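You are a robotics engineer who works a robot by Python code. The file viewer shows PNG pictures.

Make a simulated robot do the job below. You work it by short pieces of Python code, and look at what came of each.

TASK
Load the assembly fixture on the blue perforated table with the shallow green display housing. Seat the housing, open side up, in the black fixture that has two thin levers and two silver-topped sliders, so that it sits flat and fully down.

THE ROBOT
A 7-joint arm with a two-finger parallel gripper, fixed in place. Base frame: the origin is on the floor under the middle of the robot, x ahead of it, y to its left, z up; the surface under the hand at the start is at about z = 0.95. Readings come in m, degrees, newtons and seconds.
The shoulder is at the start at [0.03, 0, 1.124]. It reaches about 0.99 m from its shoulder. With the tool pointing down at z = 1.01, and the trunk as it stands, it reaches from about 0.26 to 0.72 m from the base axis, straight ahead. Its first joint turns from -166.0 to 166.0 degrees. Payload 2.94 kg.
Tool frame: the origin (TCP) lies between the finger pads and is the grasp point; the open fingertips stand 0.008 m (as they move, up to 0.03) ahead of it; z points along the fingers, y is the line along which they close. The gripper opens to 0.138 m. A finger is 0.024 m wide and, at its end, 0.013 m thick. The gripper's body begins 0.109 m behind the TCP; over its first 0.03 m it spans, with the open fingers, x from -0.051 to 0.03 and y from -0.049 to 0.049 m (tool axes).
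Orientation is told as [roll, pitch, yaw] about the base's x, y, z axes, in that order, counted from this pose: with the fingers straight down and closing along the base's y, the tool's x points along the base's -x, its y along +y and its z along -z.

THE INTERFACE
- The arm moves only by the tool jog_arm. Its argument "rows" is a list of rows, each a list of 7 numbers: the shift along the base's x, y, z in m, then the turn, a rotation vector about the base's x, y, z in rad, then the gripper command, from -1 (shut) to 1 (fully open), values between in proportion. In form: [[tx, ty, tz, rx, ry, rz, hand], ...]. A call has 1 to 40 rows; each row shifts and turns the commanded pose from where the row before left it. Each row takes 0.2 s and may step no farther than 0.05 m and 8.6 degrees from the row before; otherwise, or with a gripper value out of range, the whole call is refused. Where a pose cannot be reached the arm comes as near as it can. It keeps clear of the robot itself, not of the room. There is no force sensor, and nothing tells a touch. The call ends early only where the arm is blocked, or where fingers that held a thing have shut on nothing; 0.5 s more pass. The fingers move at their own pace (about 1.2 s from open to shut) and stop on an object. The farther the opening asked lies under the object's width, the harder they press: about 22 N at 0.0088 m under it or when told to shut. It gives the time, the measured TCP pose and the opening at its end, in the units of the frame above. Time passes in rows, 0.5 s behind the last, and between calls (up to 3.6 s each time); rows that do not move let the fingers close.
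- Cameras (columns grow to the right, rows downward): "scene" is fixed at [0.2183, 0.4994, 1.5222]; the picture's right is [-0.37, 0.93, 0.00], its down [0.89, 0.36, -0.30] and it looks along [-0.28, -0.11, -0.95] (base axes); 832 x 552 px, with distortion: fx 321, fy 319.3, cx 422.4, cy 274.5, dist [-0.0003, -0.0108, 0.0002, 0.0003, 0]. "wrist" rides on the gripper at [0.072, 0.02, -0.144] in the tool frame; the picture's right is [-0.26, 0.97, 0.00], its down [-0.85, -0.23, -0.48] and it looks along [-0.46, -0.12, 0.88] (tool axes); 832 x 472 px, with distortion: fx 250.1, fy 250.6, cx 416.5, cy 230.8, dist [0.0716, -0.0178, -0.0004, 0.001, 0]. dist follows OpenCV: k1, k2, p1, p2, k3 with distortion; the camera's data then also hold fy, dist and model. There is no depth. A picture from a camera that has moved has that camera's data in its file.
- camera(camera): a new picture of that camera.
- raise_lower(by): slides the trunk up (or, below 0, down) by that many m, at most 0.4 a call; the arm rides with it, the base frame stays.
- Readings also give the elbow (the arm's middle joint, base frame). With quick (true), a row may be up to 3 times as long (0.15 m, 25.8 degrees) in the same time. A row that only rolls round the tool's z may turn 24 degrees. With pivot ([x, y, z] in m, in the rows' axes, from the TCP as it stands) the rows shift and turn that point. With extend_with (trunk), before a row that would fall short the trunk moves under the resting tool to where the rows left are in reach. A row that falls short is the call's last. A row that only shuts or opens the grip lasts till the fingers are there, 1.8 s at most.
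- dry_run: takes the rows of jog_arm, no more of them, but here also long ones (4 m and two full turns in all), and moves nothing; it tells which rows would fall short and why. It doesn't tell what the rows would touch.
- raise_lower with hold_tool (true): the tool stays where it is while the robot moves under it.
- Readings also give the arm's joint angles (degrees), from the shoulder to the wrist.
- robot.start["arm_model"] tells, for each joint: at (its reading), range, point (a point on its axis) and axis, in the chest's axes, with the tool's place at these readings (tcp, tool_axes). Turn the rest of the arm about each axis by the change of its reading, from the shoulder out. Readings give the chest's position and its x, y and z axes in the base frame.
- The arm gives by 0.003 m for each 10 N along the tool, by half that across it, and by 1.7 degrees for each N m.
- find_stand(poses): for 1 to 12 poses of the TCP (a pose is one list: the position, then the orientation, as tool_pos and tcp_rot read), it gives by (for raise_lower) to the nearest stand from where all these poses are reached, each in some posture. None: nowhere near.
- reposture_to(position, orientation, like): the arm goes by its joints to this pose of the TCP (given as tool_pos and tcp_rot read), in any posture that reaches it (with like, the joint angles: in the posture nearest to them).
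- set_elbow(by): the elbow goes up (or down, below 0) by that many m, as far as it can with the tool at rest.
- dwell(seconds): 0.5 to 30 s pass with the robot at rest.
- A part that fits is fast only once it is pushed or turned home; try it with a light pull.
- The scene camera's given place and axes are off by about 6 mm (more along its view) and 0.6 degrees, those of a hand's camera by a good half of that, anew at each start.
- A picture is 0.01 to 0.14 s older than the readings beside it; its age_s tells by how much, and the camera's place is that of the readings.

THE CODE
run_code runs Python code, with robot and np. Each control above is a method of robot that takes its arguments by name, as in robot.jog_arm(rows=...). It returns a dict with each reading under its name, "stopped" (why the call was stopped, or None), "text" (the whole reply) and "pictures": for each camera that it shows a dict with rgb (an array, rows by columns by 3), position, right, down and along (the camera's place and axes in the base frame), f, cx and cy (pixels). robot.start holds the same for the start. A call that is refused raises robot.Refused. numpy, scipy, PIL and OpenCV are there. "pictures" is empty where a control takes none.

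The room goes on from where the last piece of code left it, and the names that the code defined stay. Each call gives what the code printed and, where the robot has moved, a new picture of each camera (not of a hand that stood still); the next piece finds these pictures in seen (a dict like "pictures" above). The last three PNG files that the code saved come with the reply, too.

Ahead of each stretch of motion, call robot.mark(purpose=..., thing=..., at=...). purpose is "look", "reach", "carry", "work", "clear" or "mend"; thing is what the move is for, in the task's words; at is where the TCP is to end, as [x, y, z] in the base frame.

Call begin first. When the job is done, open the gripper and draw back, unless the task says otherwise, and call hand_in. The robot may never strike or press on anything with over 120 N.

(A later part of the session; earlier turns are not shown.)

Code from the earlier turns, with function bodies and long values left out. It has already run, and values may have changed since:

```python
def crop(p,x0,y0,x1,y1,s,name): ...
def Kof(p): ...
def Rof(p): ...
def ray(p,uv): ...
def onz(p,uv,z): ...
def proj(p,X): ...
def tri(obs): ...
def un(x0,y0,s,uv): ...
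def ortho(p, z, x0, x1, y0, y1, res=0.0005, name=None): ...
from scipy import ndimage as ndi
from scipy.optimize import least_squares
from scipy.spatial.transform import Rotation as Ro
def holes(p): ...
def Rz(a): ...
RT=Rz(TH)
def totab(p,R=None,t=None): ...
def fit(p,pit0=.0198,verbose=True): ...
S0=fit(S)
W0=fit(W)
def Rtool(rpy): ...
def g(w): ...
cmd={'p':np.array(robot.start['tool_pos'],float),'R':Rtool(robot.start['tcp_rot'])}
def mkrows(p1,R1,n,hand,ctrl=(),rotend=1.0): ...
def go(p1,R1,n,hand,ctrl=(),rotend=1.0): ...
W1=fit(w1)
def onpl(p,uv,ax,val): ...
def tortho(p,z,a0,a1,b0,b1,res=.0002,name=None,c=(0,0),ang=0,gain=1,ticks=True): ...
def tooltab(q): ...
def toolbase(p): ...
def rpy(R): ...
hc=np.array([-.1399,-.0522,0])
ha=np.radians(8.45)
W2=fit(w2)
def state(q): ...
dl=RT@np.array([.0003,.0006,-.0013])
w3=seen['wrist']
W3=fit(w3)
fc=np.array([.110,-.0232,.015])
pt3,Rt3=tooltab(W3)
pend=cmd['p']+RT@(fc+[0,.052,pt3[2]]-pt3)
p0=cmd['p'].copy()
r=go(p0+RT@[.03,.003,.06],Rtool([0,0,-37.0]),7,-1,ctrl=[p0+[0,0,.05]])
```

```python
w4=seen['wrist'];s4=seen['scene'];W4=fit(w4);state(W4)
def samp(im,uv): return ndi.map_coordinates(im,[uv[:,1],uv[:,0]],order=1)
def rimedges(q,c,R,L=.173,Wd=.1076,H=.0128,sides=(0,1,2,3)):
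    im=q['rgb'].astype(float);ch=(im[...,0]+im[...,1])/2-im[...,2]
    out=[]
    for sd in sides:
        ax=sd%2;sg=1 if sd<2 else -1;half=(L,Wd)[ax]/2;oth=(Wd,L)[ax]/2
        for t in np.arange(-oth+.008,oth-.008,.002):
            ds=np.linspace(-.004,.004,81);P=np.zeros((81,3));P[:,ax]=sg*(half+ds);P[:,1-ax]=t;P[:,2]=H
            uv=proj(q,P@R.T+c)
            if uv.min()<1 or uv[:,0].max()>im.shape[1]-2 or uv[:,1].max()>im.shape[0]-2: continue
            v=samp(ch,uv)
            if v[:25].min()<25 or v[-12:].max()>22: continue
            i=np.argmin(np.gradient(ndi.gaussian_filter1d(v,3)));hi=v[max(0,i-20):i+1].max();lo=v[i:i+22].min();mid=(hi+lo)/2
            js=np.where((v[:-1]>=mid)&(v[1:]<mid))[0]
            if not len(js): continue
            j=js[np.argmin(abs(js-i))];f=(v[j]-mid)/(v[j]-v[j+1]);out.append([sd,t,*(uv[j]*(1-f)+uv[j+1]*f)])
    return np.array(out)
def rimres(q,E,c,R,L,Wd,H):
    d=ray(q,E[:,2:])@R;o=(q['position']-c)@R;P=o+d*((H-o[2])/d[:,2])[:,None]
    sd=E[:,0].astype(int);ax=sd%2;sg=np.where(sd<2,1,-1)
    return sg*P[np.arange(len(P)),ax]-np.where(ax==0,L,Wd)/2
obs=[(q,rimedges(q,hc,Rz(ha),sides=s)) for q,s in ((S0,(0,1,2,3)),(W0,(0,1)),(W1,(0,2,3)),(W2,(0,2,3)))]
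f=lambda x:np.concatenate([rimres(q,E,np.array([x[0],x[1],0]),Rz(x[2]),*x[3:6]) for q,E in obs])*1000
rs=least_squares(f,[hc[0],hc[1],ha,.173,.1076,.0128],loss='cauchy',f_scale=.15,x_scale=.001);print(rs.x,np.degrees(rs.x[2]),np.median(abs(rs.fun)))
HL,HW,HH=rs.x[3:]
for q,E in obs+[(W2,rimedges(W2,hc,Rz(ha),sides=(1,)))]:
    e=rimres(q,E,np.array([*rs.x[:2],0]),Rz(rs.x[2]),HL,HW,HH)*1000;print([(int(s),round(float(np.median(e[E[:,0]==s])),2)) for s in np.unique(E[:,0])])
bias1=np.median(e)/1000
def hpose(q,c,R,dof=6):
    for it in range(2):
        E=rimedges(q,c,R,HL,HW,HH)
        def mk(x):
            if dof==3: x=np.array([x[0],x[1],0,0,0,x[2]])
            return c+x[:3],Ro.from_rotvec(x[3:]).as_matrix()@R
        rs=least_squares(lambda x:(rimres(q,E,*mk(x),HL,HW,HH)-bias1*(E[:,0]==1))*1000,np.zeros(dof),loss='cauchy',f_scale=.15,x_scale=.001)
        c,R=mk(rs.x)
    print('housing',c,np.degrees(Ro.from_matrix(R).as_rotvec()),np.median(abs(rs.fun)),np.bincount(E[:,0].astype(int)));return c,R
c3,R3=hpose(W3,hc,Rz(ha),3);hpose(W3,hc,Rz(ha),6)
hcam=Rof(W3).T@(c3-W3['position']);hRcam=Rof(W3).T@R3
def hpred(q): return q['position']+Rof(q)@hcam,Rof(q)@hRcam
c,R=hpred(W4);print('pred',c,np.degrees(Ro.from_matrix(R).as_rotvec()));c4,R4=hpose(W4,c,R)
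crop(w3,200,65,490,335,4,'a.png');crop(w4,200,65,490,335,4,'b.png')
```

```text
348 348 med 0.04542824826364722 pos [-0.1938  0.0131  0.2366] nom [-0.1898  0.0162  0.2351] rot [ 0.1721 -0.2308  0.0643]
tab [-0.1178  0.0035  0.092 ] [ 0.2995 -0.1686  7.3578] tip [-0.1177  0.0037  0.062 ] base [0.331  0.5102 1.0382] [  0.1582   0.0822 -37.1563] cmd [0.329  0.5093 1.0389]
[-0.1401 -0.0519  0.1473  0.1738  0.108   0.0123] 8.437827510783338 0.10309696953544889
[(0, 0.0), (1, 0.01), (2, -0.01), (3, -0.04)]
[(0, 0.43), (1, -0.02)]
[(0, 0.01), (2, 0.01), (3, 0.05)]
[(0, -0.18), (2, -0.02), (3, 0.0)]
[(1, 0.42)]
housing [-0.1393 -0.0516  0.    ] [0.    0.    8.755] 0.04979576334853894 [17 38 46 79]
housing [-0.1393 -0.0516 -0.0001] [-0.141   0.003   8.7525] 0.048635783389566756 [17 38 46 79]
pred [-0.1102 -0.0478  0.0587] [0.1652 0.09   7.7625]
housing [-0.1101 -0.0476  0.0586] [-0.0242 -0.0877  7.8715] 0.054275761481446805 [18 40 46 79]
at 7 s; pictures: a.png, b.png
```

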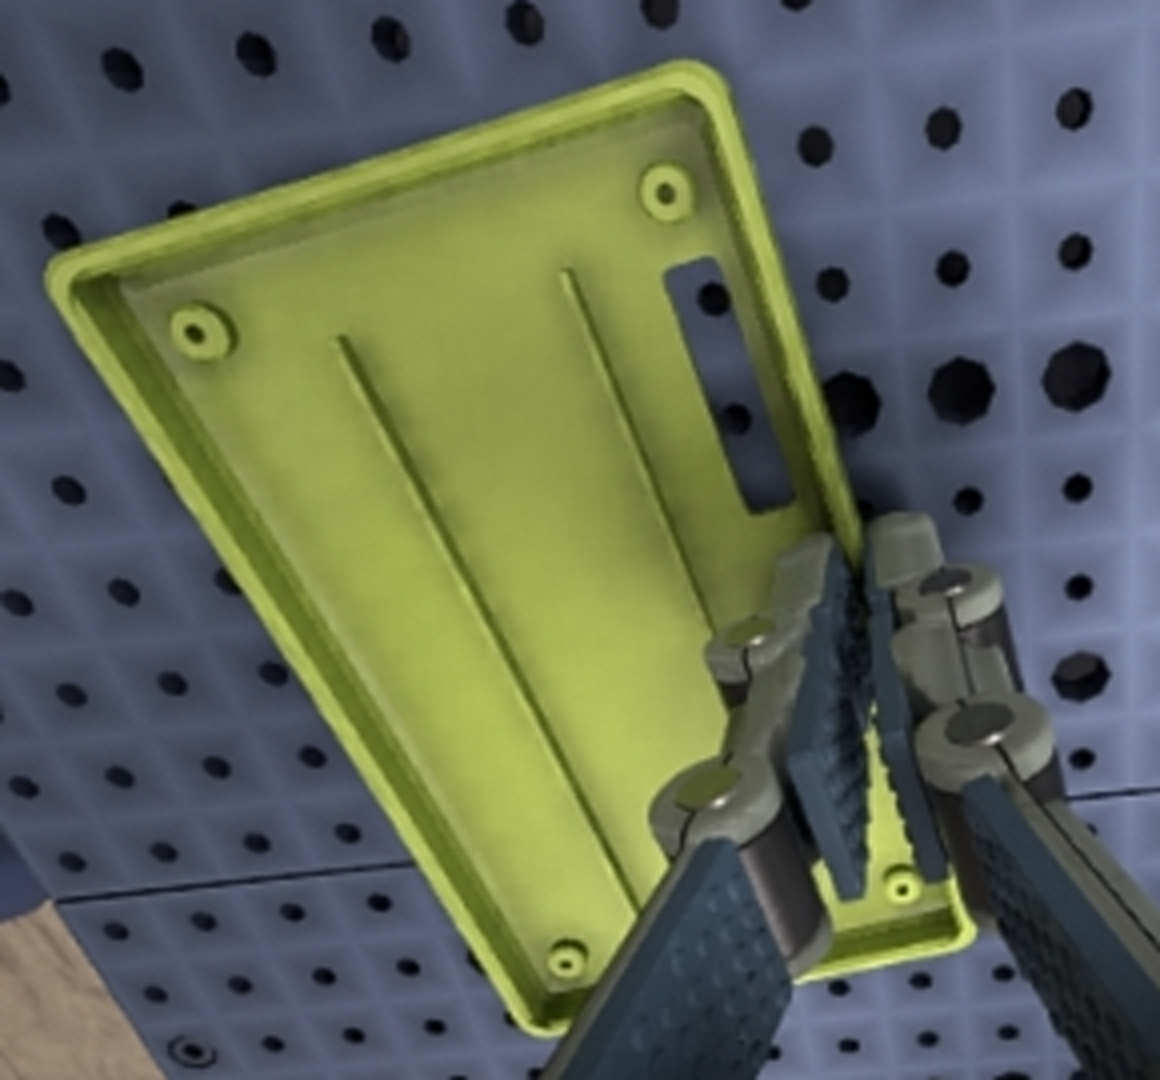

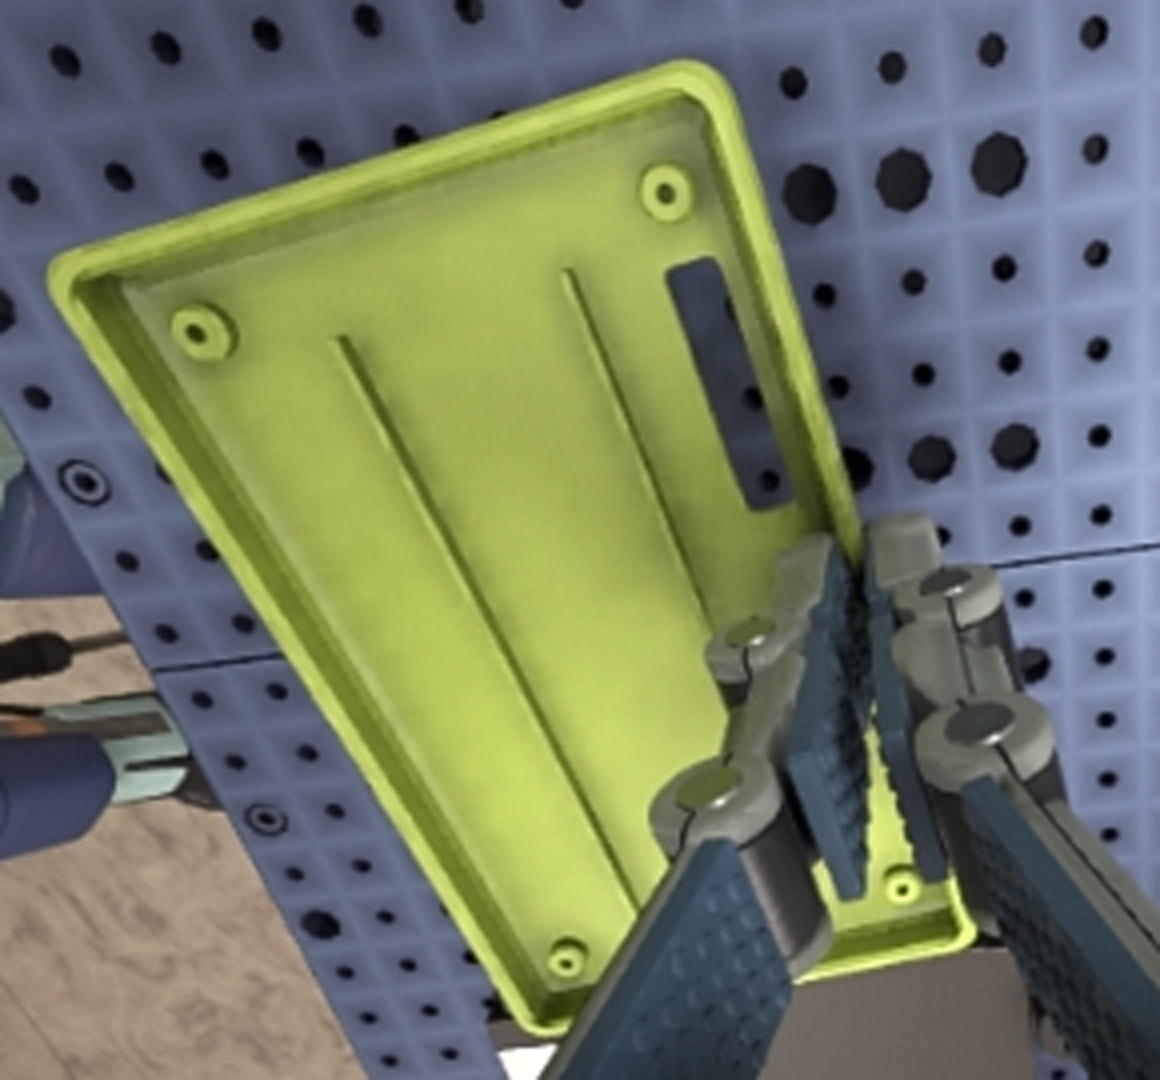

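```python
def plan(q,c,R,ct,Rt=np.eye(3),yawonly=True):
    pt,_=tooltab(q);rv=Ro.from_matrix(Rt@R.T).as_rotvec()
    if yawonly: rv[:2]=0
    dR=Ro.from_rotvec(rv).as_matrix()
    pn=np.array(ct)+dR@(pt-c)
    return cmd['p']+RT@(pn-pt),RT@dR@RT.T@cmd['R']
p5,R5=plan(W4,c4,R4,[fc[0],fc[1],.041]);print(p5,rpy(R5))
robot.mark(purpose='carry',thing='green display housing',at=[float(p5[0]),float(p5[1]),float(p5[2]-.026)])
r=go(p5,R5,12,-1,ctrl=[(cmd['p']+p5)/2+[0,0,.018],p5+[0,0,.022]])
```

```text
[0.5087 0.368  1.0214] [  0.       0.     -44.8715]
clock: 10.2
tool_pos: [0.5072, 0.3689, 1.0213]
tcp_rot: [-0.1, 0.0, -44.9]
opening: 0.0036
joint angles: [-46.2, 41.6, -15.1, 67.9, 10.4, 71.8, 76.4]
elbow: [0.2188, 0.1831, 1.371]
joints allow a turn about the tool's z of: [110.0, -280.0]
trunk travel left (down, up): [-0.344, 0.11]
chest position: [0.0008, -0.0003, 1.123]
chest axes: [[1.0, 0.0, -0.0002], [0.0, 1.0, -0.0002], [0.0002, 0.0002, 1.0]]
cmd [0.5087 0.368  1.0214] err [-0.0015  0.0009 -0.0001]
at 10 s; pictures: scene, wrist
```

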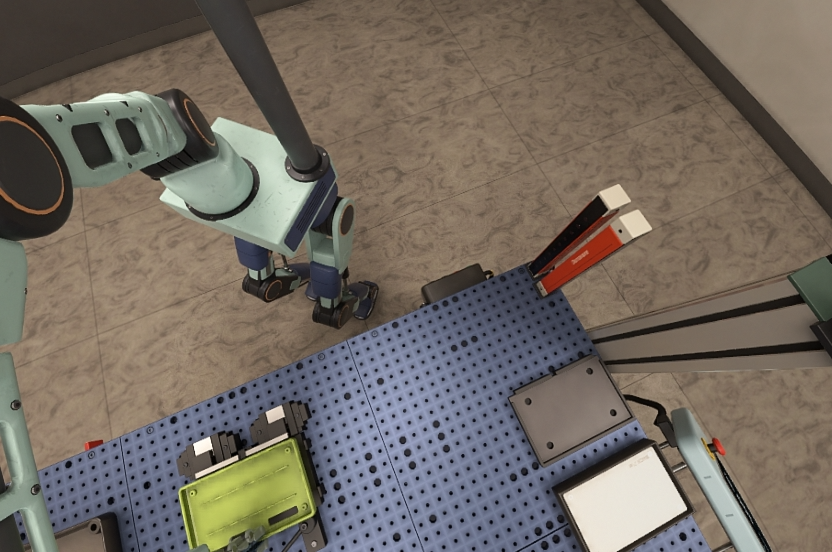

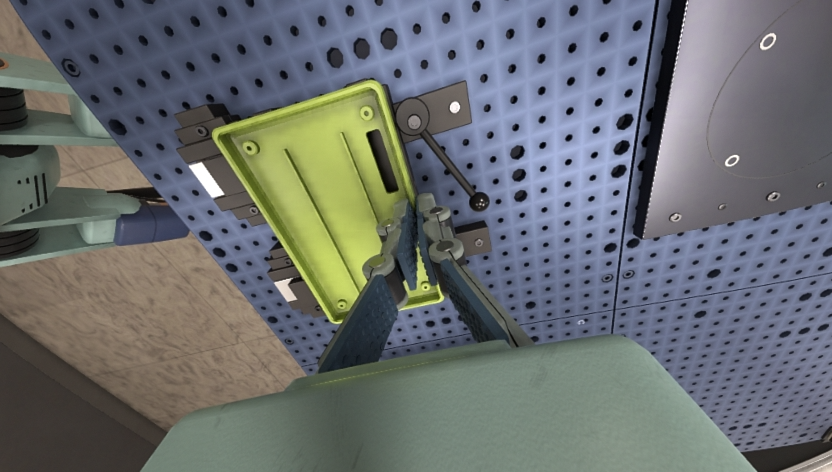

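```python
w5=seen['wrist'];s5=seen['scene'];W5=fit(w5);state(W5)
c,R=hpred(W5);print('pred',c,np.degrees(Ro.from_matrix(R).as_rotvec()));c5,Rh5=hpose(W5,c,R)
S5=totab(s5,Rof(S0),S0['position'])
E=rimedges(S5,c5,Rh5,HL,HW,HH);e=rimres(S5,E,c5,Rh5,HL,HW,HH)*1000;print([(int(s),round(float(np.median(e[E[:,0]==s])),2)) for s in np.unique(E[:,0])])
tortho(W5,.027,0,.23,-.11,.11,name='a.png',gain=1.5)
crop(w5,340,55,500,225,6,'b.png');crop(s5,160,390,340,552,6,'c.png')
# edge profiles over the stops
def prof(q,z,ax,lo,hi,o0,o1):
    ts=np.arange(lo,hi,.0001);os_=np.arange(o0,o1,.0002);T,O=np.meshgrid(ts,os_)
    P=np.zeros((T.size,3));P[:,ax]=T.ravel();P[:,1-ax]=O.ravel();P[:,2]=z
    v=samp(q['rgb'][...,0].astype(float),proj(q,P)).reshape(T.shape).mean(0)
    gr=np.gradient(ndi.gaussian_filter1d(v,3));from scipy.signal import find_peaks
    pk,_=find_peaks(abs(gr),height=.35);return [(round(float(ts[i]*1000),1),round(float(gr[i]),1)) for i in pk]
for q in (S0,W0,W1):
    print('L',prof(q,.021,0,.008,.03,.009,.017),prof(q,.021,0,.008,.03,-.061,-.054));print('R',prof(q,.021,0,.185,.204,.009,.017),prof(q,.021,0,.185,.204,-.061,-.054))
    print('bar',prof(q,.03,1,-.095,-.065,.06,.09),prof(q,.03,1,-.095,-.065,.14,.18));print('plate',prof(q,.015,1,.02,.037,.08,.1),prof(q,.015,0,.012,.03,-.035,-.025),prof(q,.015,0,.185,.2,-.035,-.025))
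print('cam',prof(W5,.027,1,.029,.062,.047,.051),prof(W1,.027,1,.025,.062,.047,.051))
```

```text
327 327 med 0.04139961671398851 pos [0.0342 0.0502 0.2192] nom [0.0383 0.0509 0.2183] rot [ 0.1363 -0.2804  0.042 ]
tab [0.1085 0.0299 0.0748] [ 0.092  -0.2874 -0.3894] tip [0.1086 0.03   0.0448] base [0.5097 0.3689 1.0216] [ -0.0463  -0.008  -44.881 ] cmd [0.5087 0.368  1.0214]
pred [ 0.1092 -0.0221  0.0417] [-0.0376 -0.0388  0.0145]
housing [ 0.1091 -0.022   0.0415] [ 0.1625  0.0699 -0.0879] 0.07120858494963356 [18 40 46 79]
[(0, 0.01), (1, -0.24), (3, 0.15)]
L [(10.5, -3.6), (13.3, 0.4), (18.2, 3.5), (20.9, -2.4), (22.8, 2.0)] [(10.7, -3.3), (18.2, 3.3), (21.0, -2.0), (22.9, 2.0)]
R [(192.2, -3.3), (198.2, 4.3), (201.0, -1.6), (201.5, -1.6)] [(192.3, -2.9), (198.1, 4.4), (200.2, -0.8), (201.9, -0.7), (203.4, -1.0)]
bar [(-89.6, -0.6), (-86.1, 7.8), (-78.8, -8.8), (-76.3, 1.8)] [(-89.1, -0.4), (-86.1, 8.1), (-78.8, -9.0), (-76.3, 1.6)]
plate [(30.0, -0.4), (34.4, -1.0)] [(19.0, -3.8), (24.6, 3.3)] [(197.0, 0.7)]
L [(8.6, -1.2), (18.1, 1.9)] [(8.6, -0.6), (17.6, 1.6)]
R [(191.5, -1.0), (197.8, 1.1)] [(190.9, -1.0), (197.6, 1.1)]
bar [(-86.0, 4.7), (-78.0, -4.2)] [(-85.8, 4.0), (-78.1, -3.9)]
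plate [] [(13.3, -1.1), (24.5, 1.7)] []
L [(18.6, 3.0), (20.7, -0.6)] [(8.6, -0.5), (11.5, -0.8), (13.8, -1.0), (18.3, 2.8)]
R [] []
bar [(-90.9, 0.6), (-87.2, 7.2), (-79.5, -8.6), (-76.1, -0.4), (-72.9, 2.8)] []
plate [(29.7, -0.5), (35.8, -0.6)] [(25.4, 3.5)] []
cam [(29.9, -7.2), (32.3, 4.3), (38.8, -1.1), (39.9, 2.6), (41.9, 1.4), (46.7, -2.3), (47.6, -2.8), (48.9, 1.6), (54.3, -3.4), (55.5, 3.8)] [(28.2, -0.5), (30.8, -0.8), (33.5, 1.0), (40.1, -0.8), (42.7, -0.6), (46.8, 1.0), (56.2, 0.6)]
at 10 s; pictures: a.png, b.png, c.png
```

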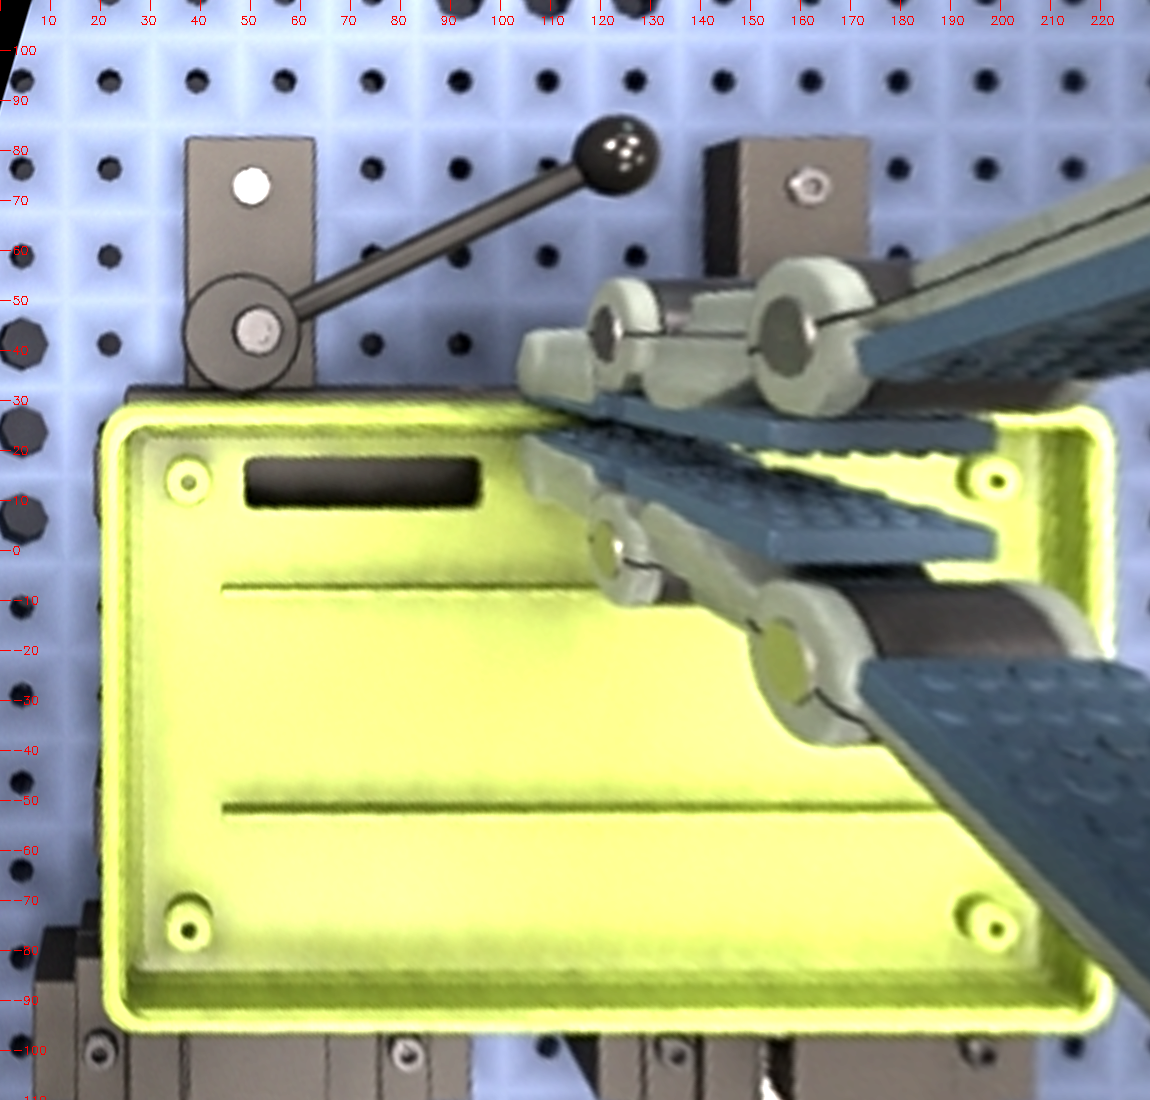

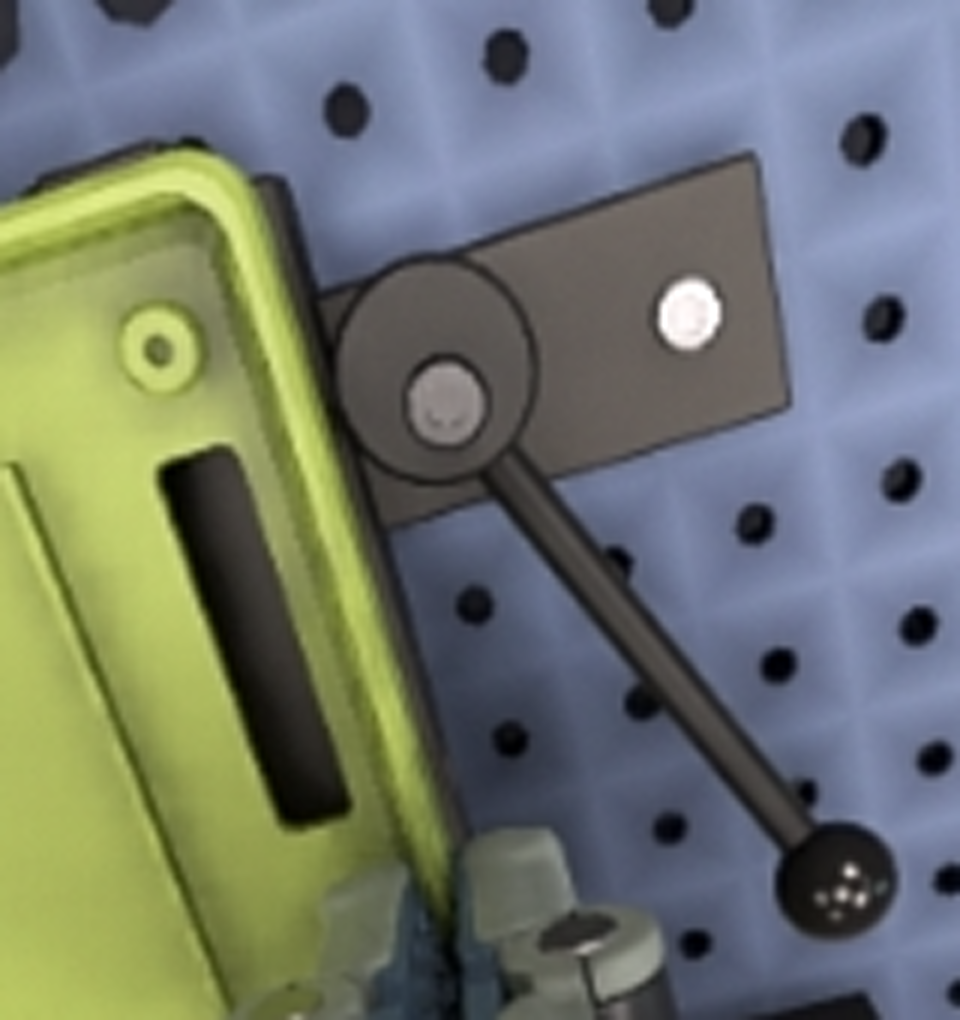

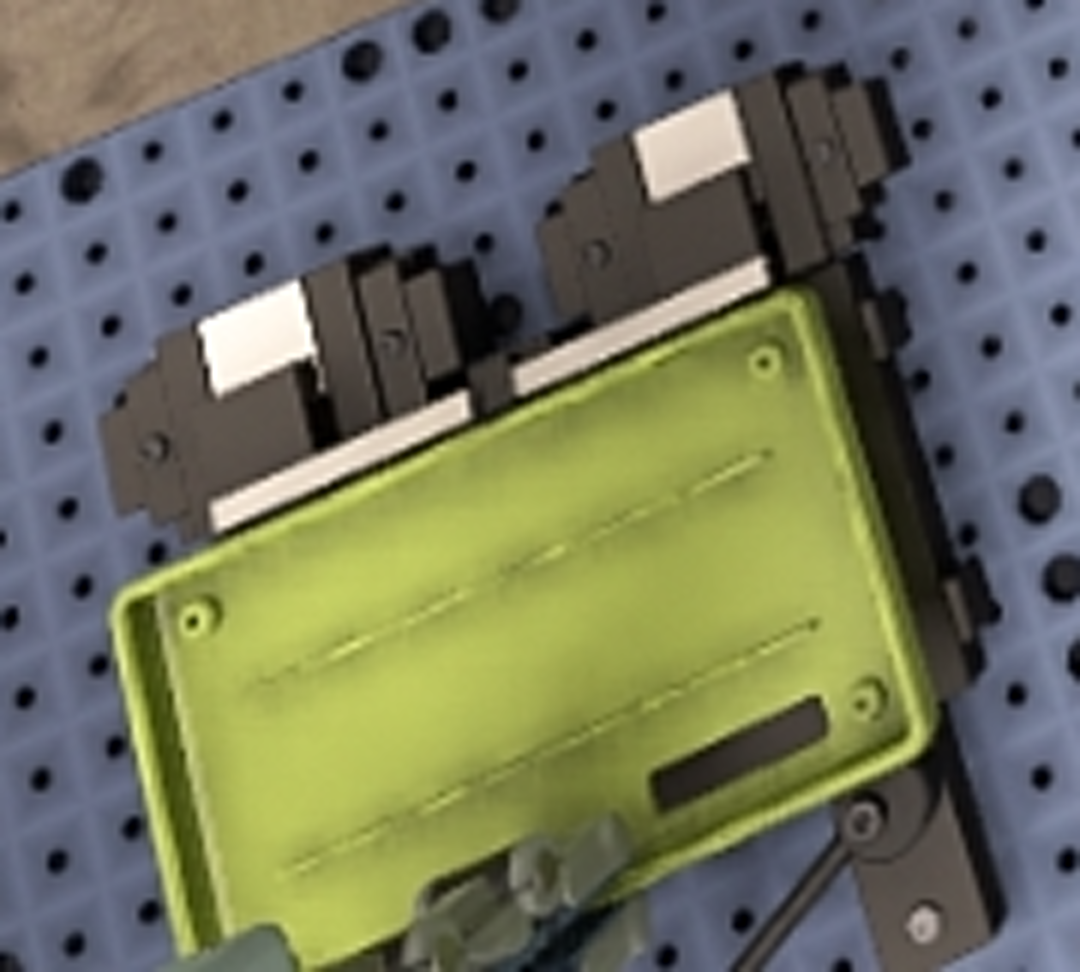

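```python
fc=np.array([.1098,-.0235,.015])
c,R=hpred(W5)
p6,R6=plan(W5,(c+c5)/2,Rz(np.radians(-.04)),[fc[0],fc[1],.0325]);print(p6,rpy(R6))
r=go(p6,R6,3,-1,ctrl=[[p6[0],p6[1],p6[2]+.005]])
```

```text
[0.5081 0.3665 1.0123] [  0.       0.     -44.8315]
clock: 11.1
tool_pos: [0.5095, 0.3669, 1.0127]
tcp_rot: [0.0, 0.0, -44.9]
opening: 0.0036
joint angles: [-46.0, 41.9, -15.0, 68.9, 10.4, 70.5, 76.1]
elbow: [0.2209, 0.184, 1.3707]
joints allow a turn about the tool's z of: [110.0, -280.0]
trunk travel left (down, up): [-0.344, 0.11]
chest position: [0.0007, -0.0004, 1.123]
chest axes: [[1.0, 0.0, -0.0001], [0.0, 1.0, -0.0001], [0.0001, 0.0001, 1.0]]
cmd [0.5081 0.3665 1.0123] err [0.0014 0.0004 0.0004]
at 11 s; pictures: scene, wrist
```

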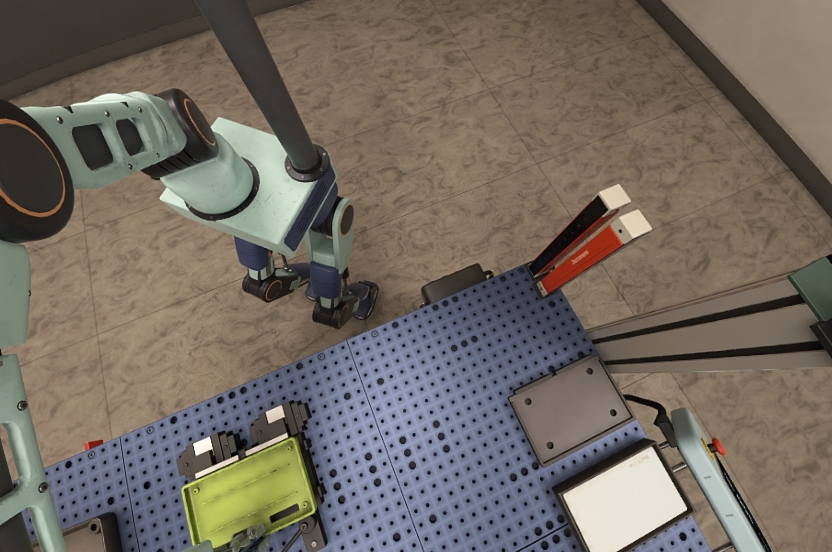

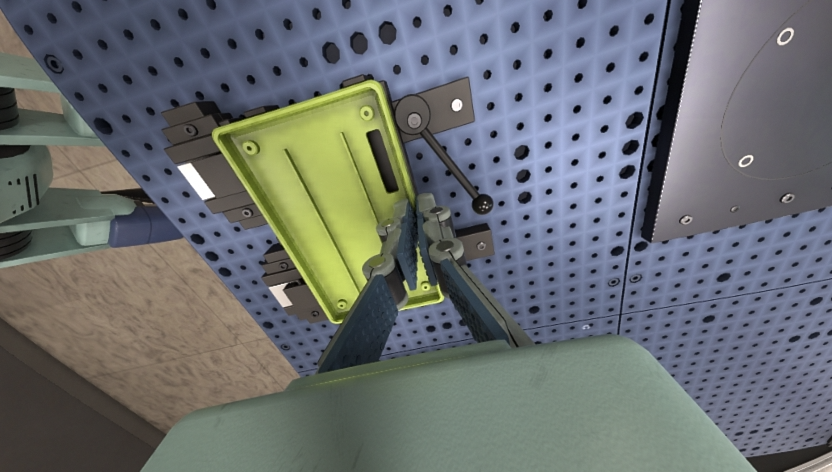

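```python
def check():
    w=seen['wrist'];s=seen['scene'];q=fit(w);state(q)
    c,R=hpred(q);print('pred',c,np.degrees(Ro.from_matrix(R).as_rotvec()));c2,R2=hpose(q,c,R)
    Sx=totab(s,Rof(S0),S0['position'])
    E=rimedges(Sx,c2,R2,HL,HW,HH);e=rimres(Sx,E,c2,R2,HL,HW,HH)*1000;print([(int(k),round(float(np.median(e[E[:,0]==k])),2)) for k in np.unique(E[:,0])])
    crop(w,150,55,510,345,4,'a.png');crop(s,160,390,340,552,6,'b.png')
    return q,Sx,c,R,c2,R2
W6,S6,c,R,c6,Rh6=check()
```

```text
307 307 med 0.04704242034808459 pos [0.0358 0.0493 0.2103] nom [0.0398 0.0487 0.2089] rot [ 0.1857 -0.131   0.1484]
tab [0.1101 0.0293 0.0659] [ 0.1967 -0.3043 -0.3849] tip [0.1103 0.0294 0.0359] base [0.5094 0.3659 1.0124] [  0.0099  -0.1747 -44.9826] cmd [0.5081 0.3665 1.0123]
pred [ 0.1109 -0.0227  0.0327] [ 0.0669 -0.0564  0.0195]
housing [ 0.1108 -0.0226  0.0324] [ 0.1822 -0.1336  0.0431] 0.06497302510735659 [18 40 46 79]
[(0, -0.18), (1, 0.01), (3, 0.31)]
at 11 s; pictures: a.png, b.png
```

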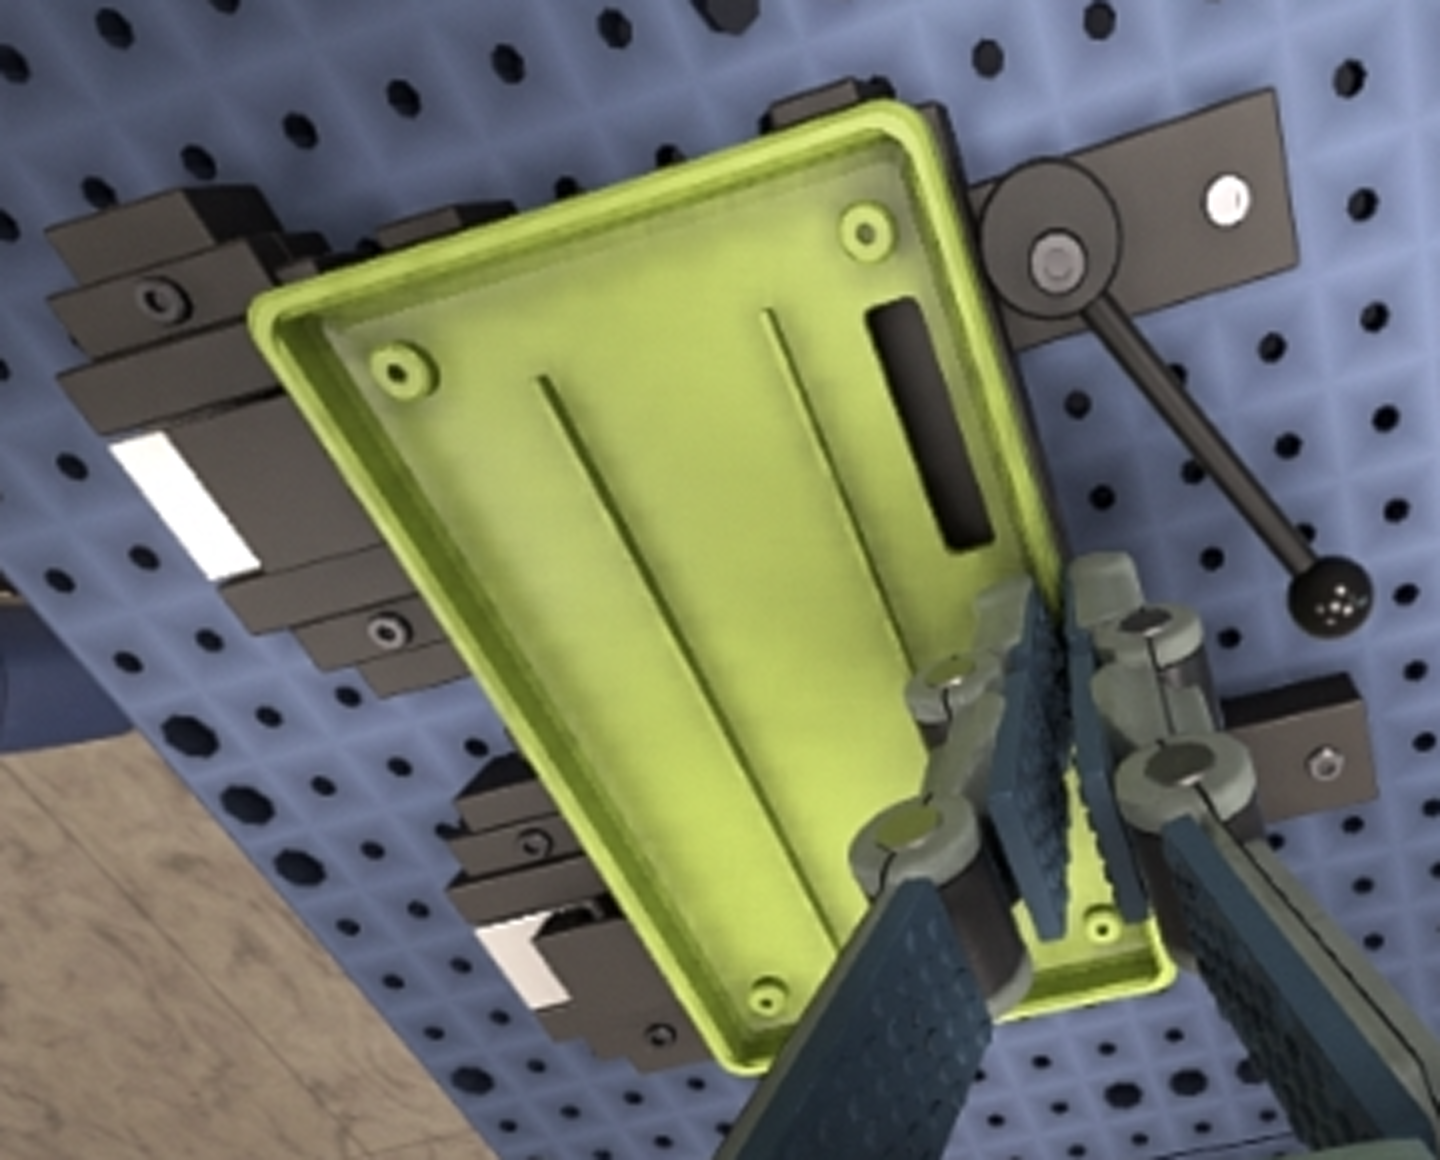

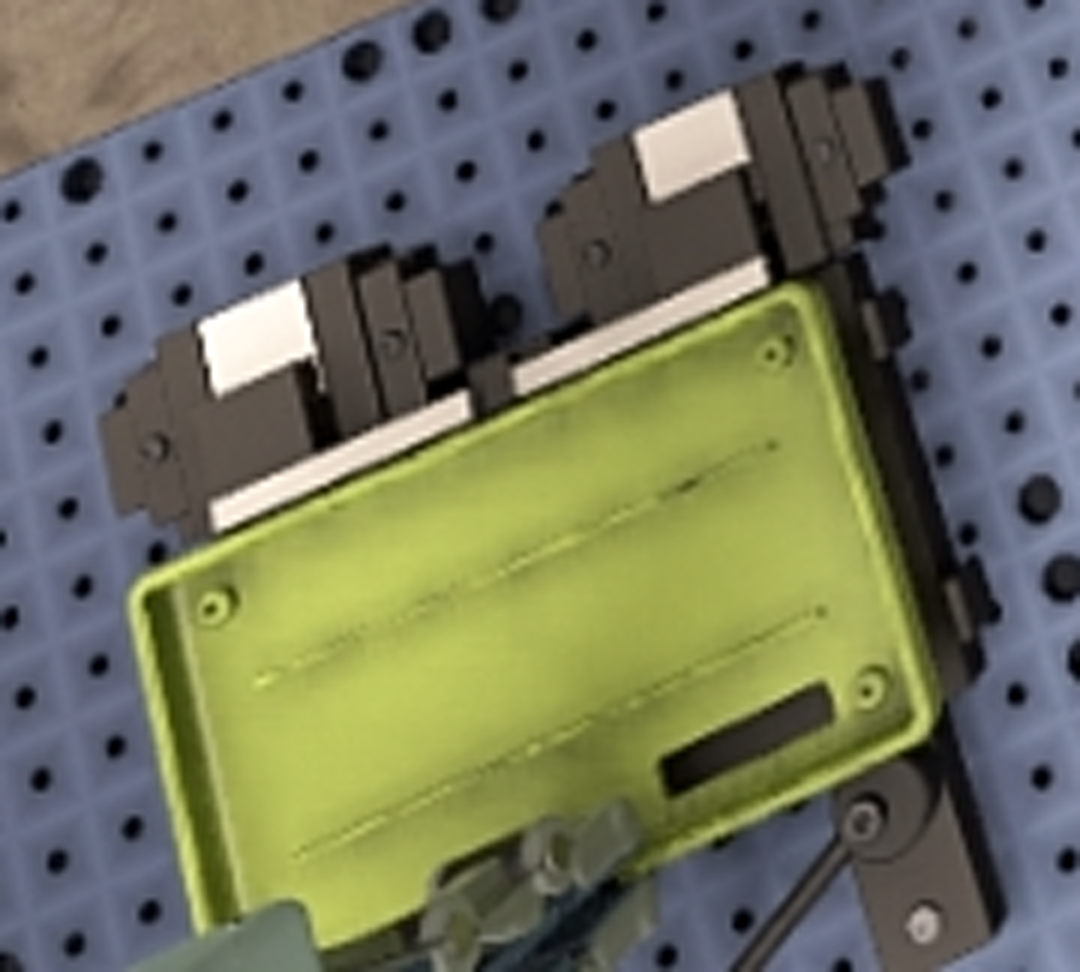

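```python
d=RT@np.array([-.0010,-.0008,0])
dz=[-.0008,-.0017,-.003,-.0035,-.0035,-.003,-.0018,-.0008]
fr=[.7,.3,0,0,0,0,0,0]
rows=[[float(d[0]*f),float(d[1]*f),z,0,0,0,-1] for f,z in zip(fr,dz)]
pn=cmd['p']+np.array(rows)[:,:3].sum(0)
robot.mark(purpose='carry',thing='green display housing',at=[float(x) for x in pn])
r=robot.jog_arm(rows=rows);cmd['p']=pn;print(r['text'],pn)
```

```text
clock: 12.8
tool_pos: [0.5066, 0.3655, 0.995]
tcp_rot: [0.0, 0.0, -44.9]
opening: 0.0036
joint angles: [-46.1, 42.5, -14.7, 70.7, 10.6, 68.1, 76.0]
elbow: [0.2217, 0.1873, 1.3676]
joints allow a turn about the tool's z of: [110.0, -280.0]
trunk travel left (down, up): [-0.344, 0.11]
chest position: [0.0002, -0.0007, 1.1231]
chest axes: [[1.0, 0.0, 0.0004], [0.0, 1.0, 0.0002], [-0.0004, -0.0002, 1.0]] [0.5068 0.3666 0.9942]
at 13 s; pictures: scene, wrist
```

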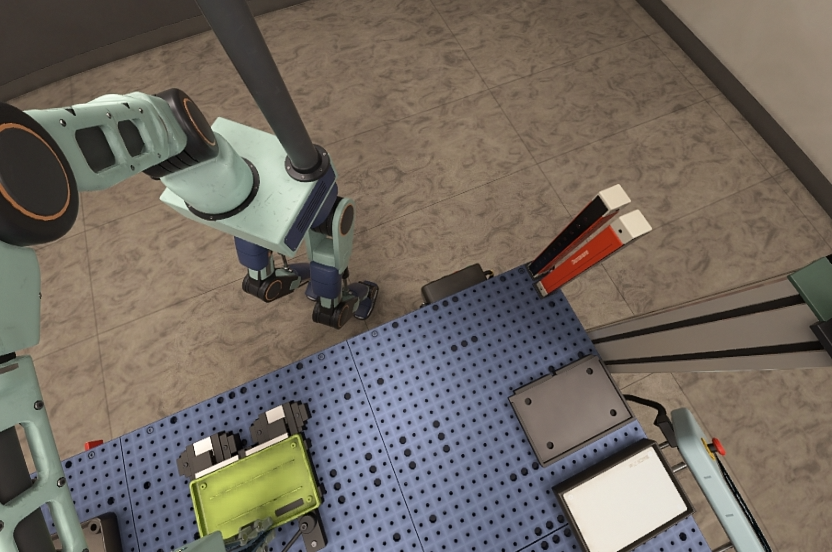

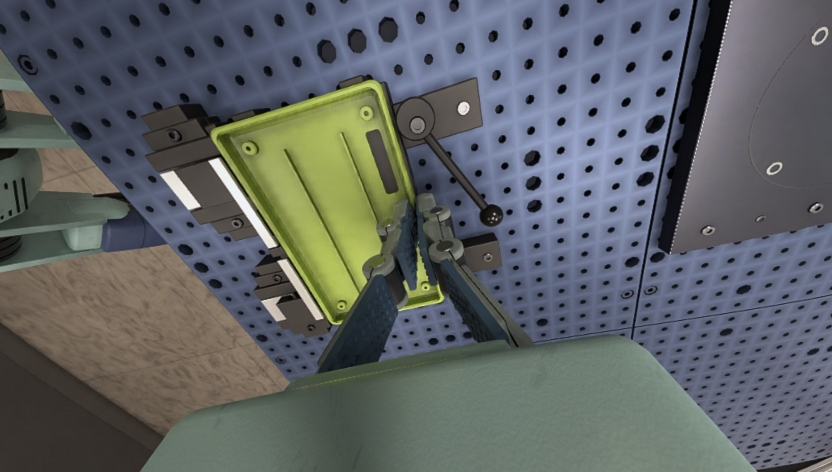

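```python
W7,S7,c,R,c7,Rh7=check()
tortho(S7,.0273,0,.23,-.11,.08,name='c.png',gain=1.2);
```

```text
278 278 med 0.044424310769016984 pos [0.0343 0.0475 0.1938] nom [0.0382 0.0473 0.1934] rot [ 0.1289 -0.2665  0.1921]
tab [0.1086 0.0276 0.0494] [ 0.2317 -0.2922 -0.3695] tip [0.1087 0.0278 0.0194] base [0.5072 0.3664 0.9967] [  0.1006  -0.0268 -45.0112] cmd [0.5068 0.3666 0.9942]
pred [ 0.1093 -0.0243  0.0162] [ 0.1021 -0.0446  0.035 ]
housing [ 0.1092 -0.0244  0.0162] [ 0.2754 -0.138  -0.0005] 0.08517257937293993 [18 39 46 45]
[(0, 0.33), (1, 0.16), (3, -0.5)]
at 13 s; pictures: a.png, b.png, c.png
```

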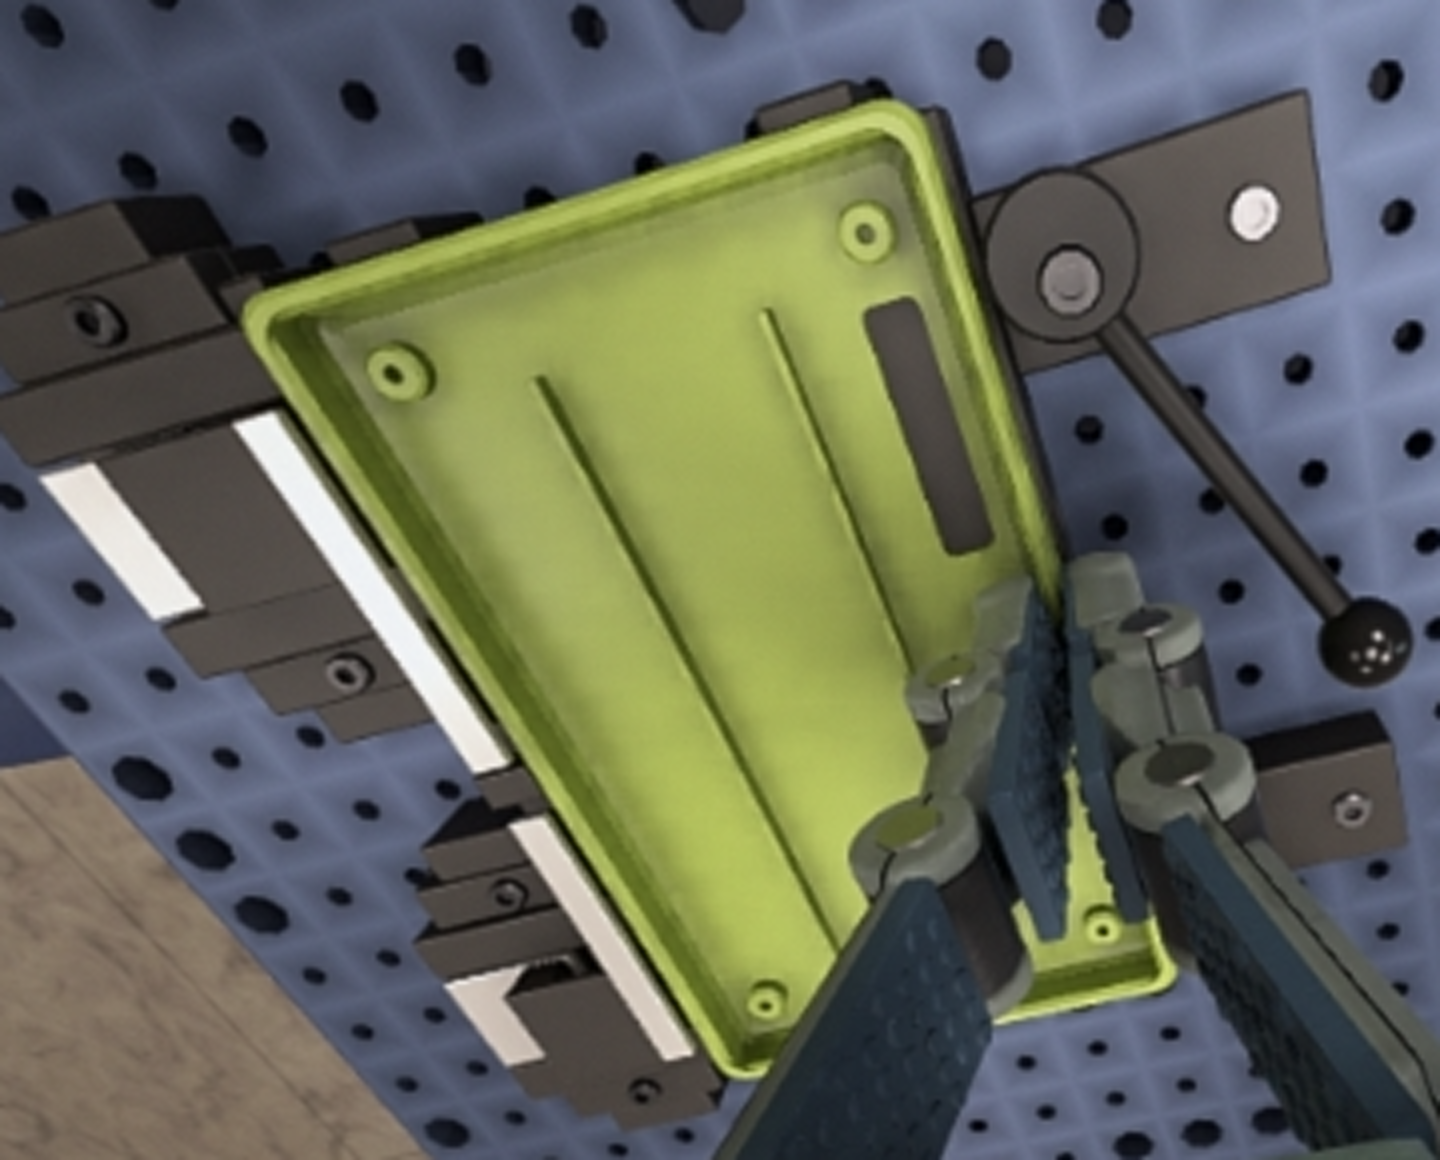

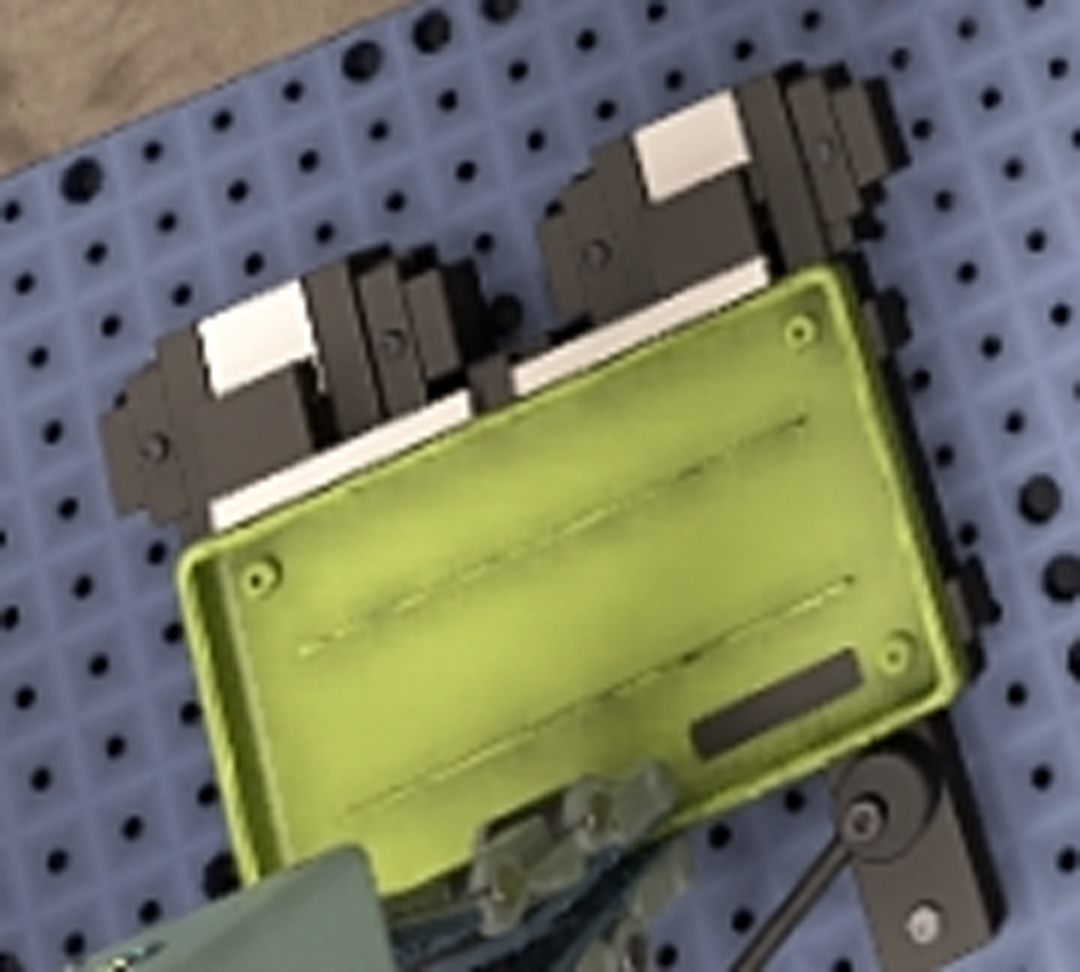

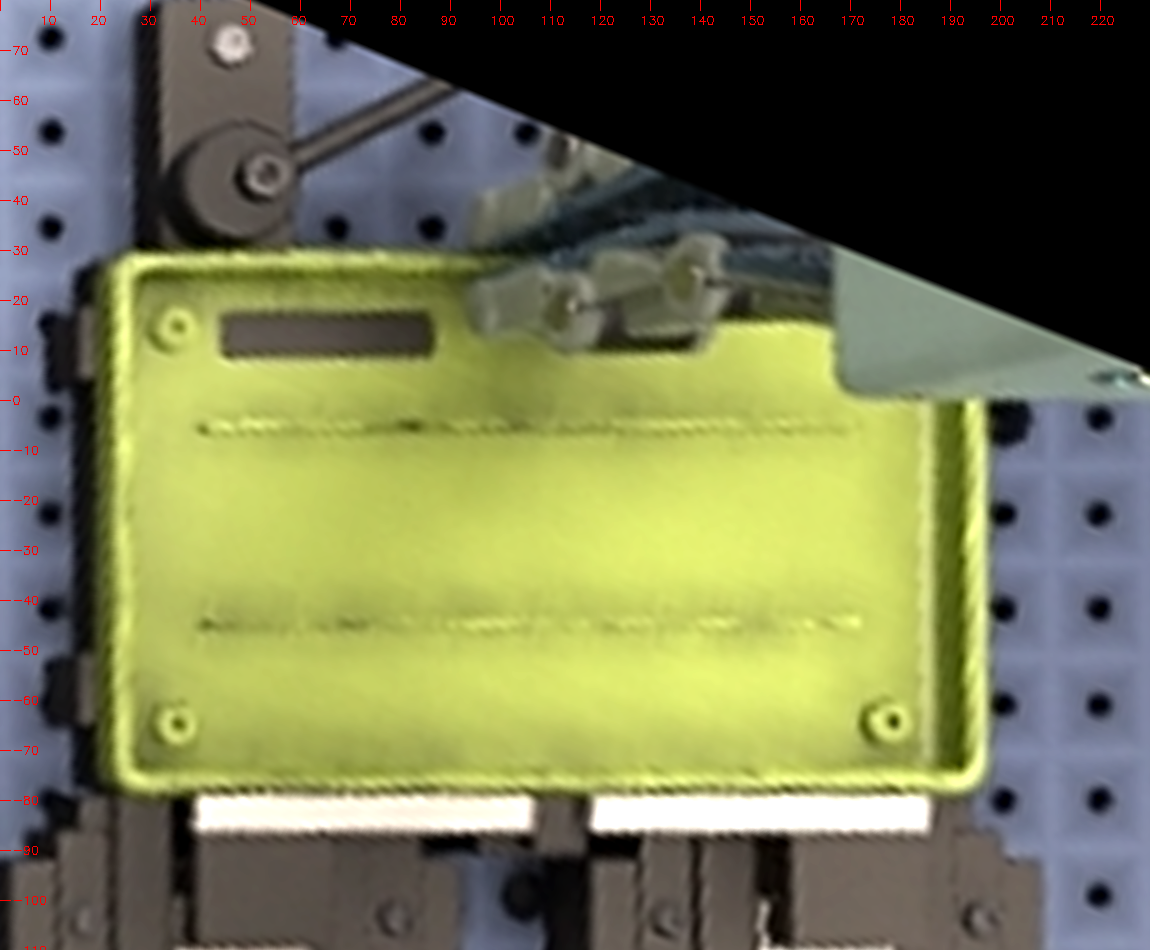

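```python
pn=cmd['p']+[0,0,.13]
robot.mark(purpose='clear',thing='green display housing',at=[float(x) for x in pn])
cmd['p']=cmd['p']+[0,0,.001]
rows=[[0,0,.001,0,0,0,g(.022)],[0,0,0,0,0,0,g(.022)],[0,0,0,0,0,0,g(.022)]]+mkrows(pn,cmd['R'],8,[g(.022)]*3+[g(.06)]*5)
r=robot.jog_arm(rows=rows);cmd['p']=pn;print(r['text'])
```

```text
clock: 15.5
tool_pos: [0.5074, 0.3671, 1.1253]
tcp_rot: [0.0, 0.1, -44.9]
opening: 0.0599
joint angles: [-45.1, 39.0, -15.1, 55.4, 9.4, 86.6, 77.6]
elbow: [0.2138, 0.1727, 1.3844]
joints allow a turn about the tool's z of: [100.0, -270.0]
trunk travel left (down, up): [-0.344, 0.11]
chest position: [0.0007, -0.0005, 1.123]
chest axes: [[1.0, 0.0, -0.0001], [0.0, 1.0, -0.0001], [0.0001, 0.0001, 1.0]]
at 15 s; pictures: scene, wrist
```

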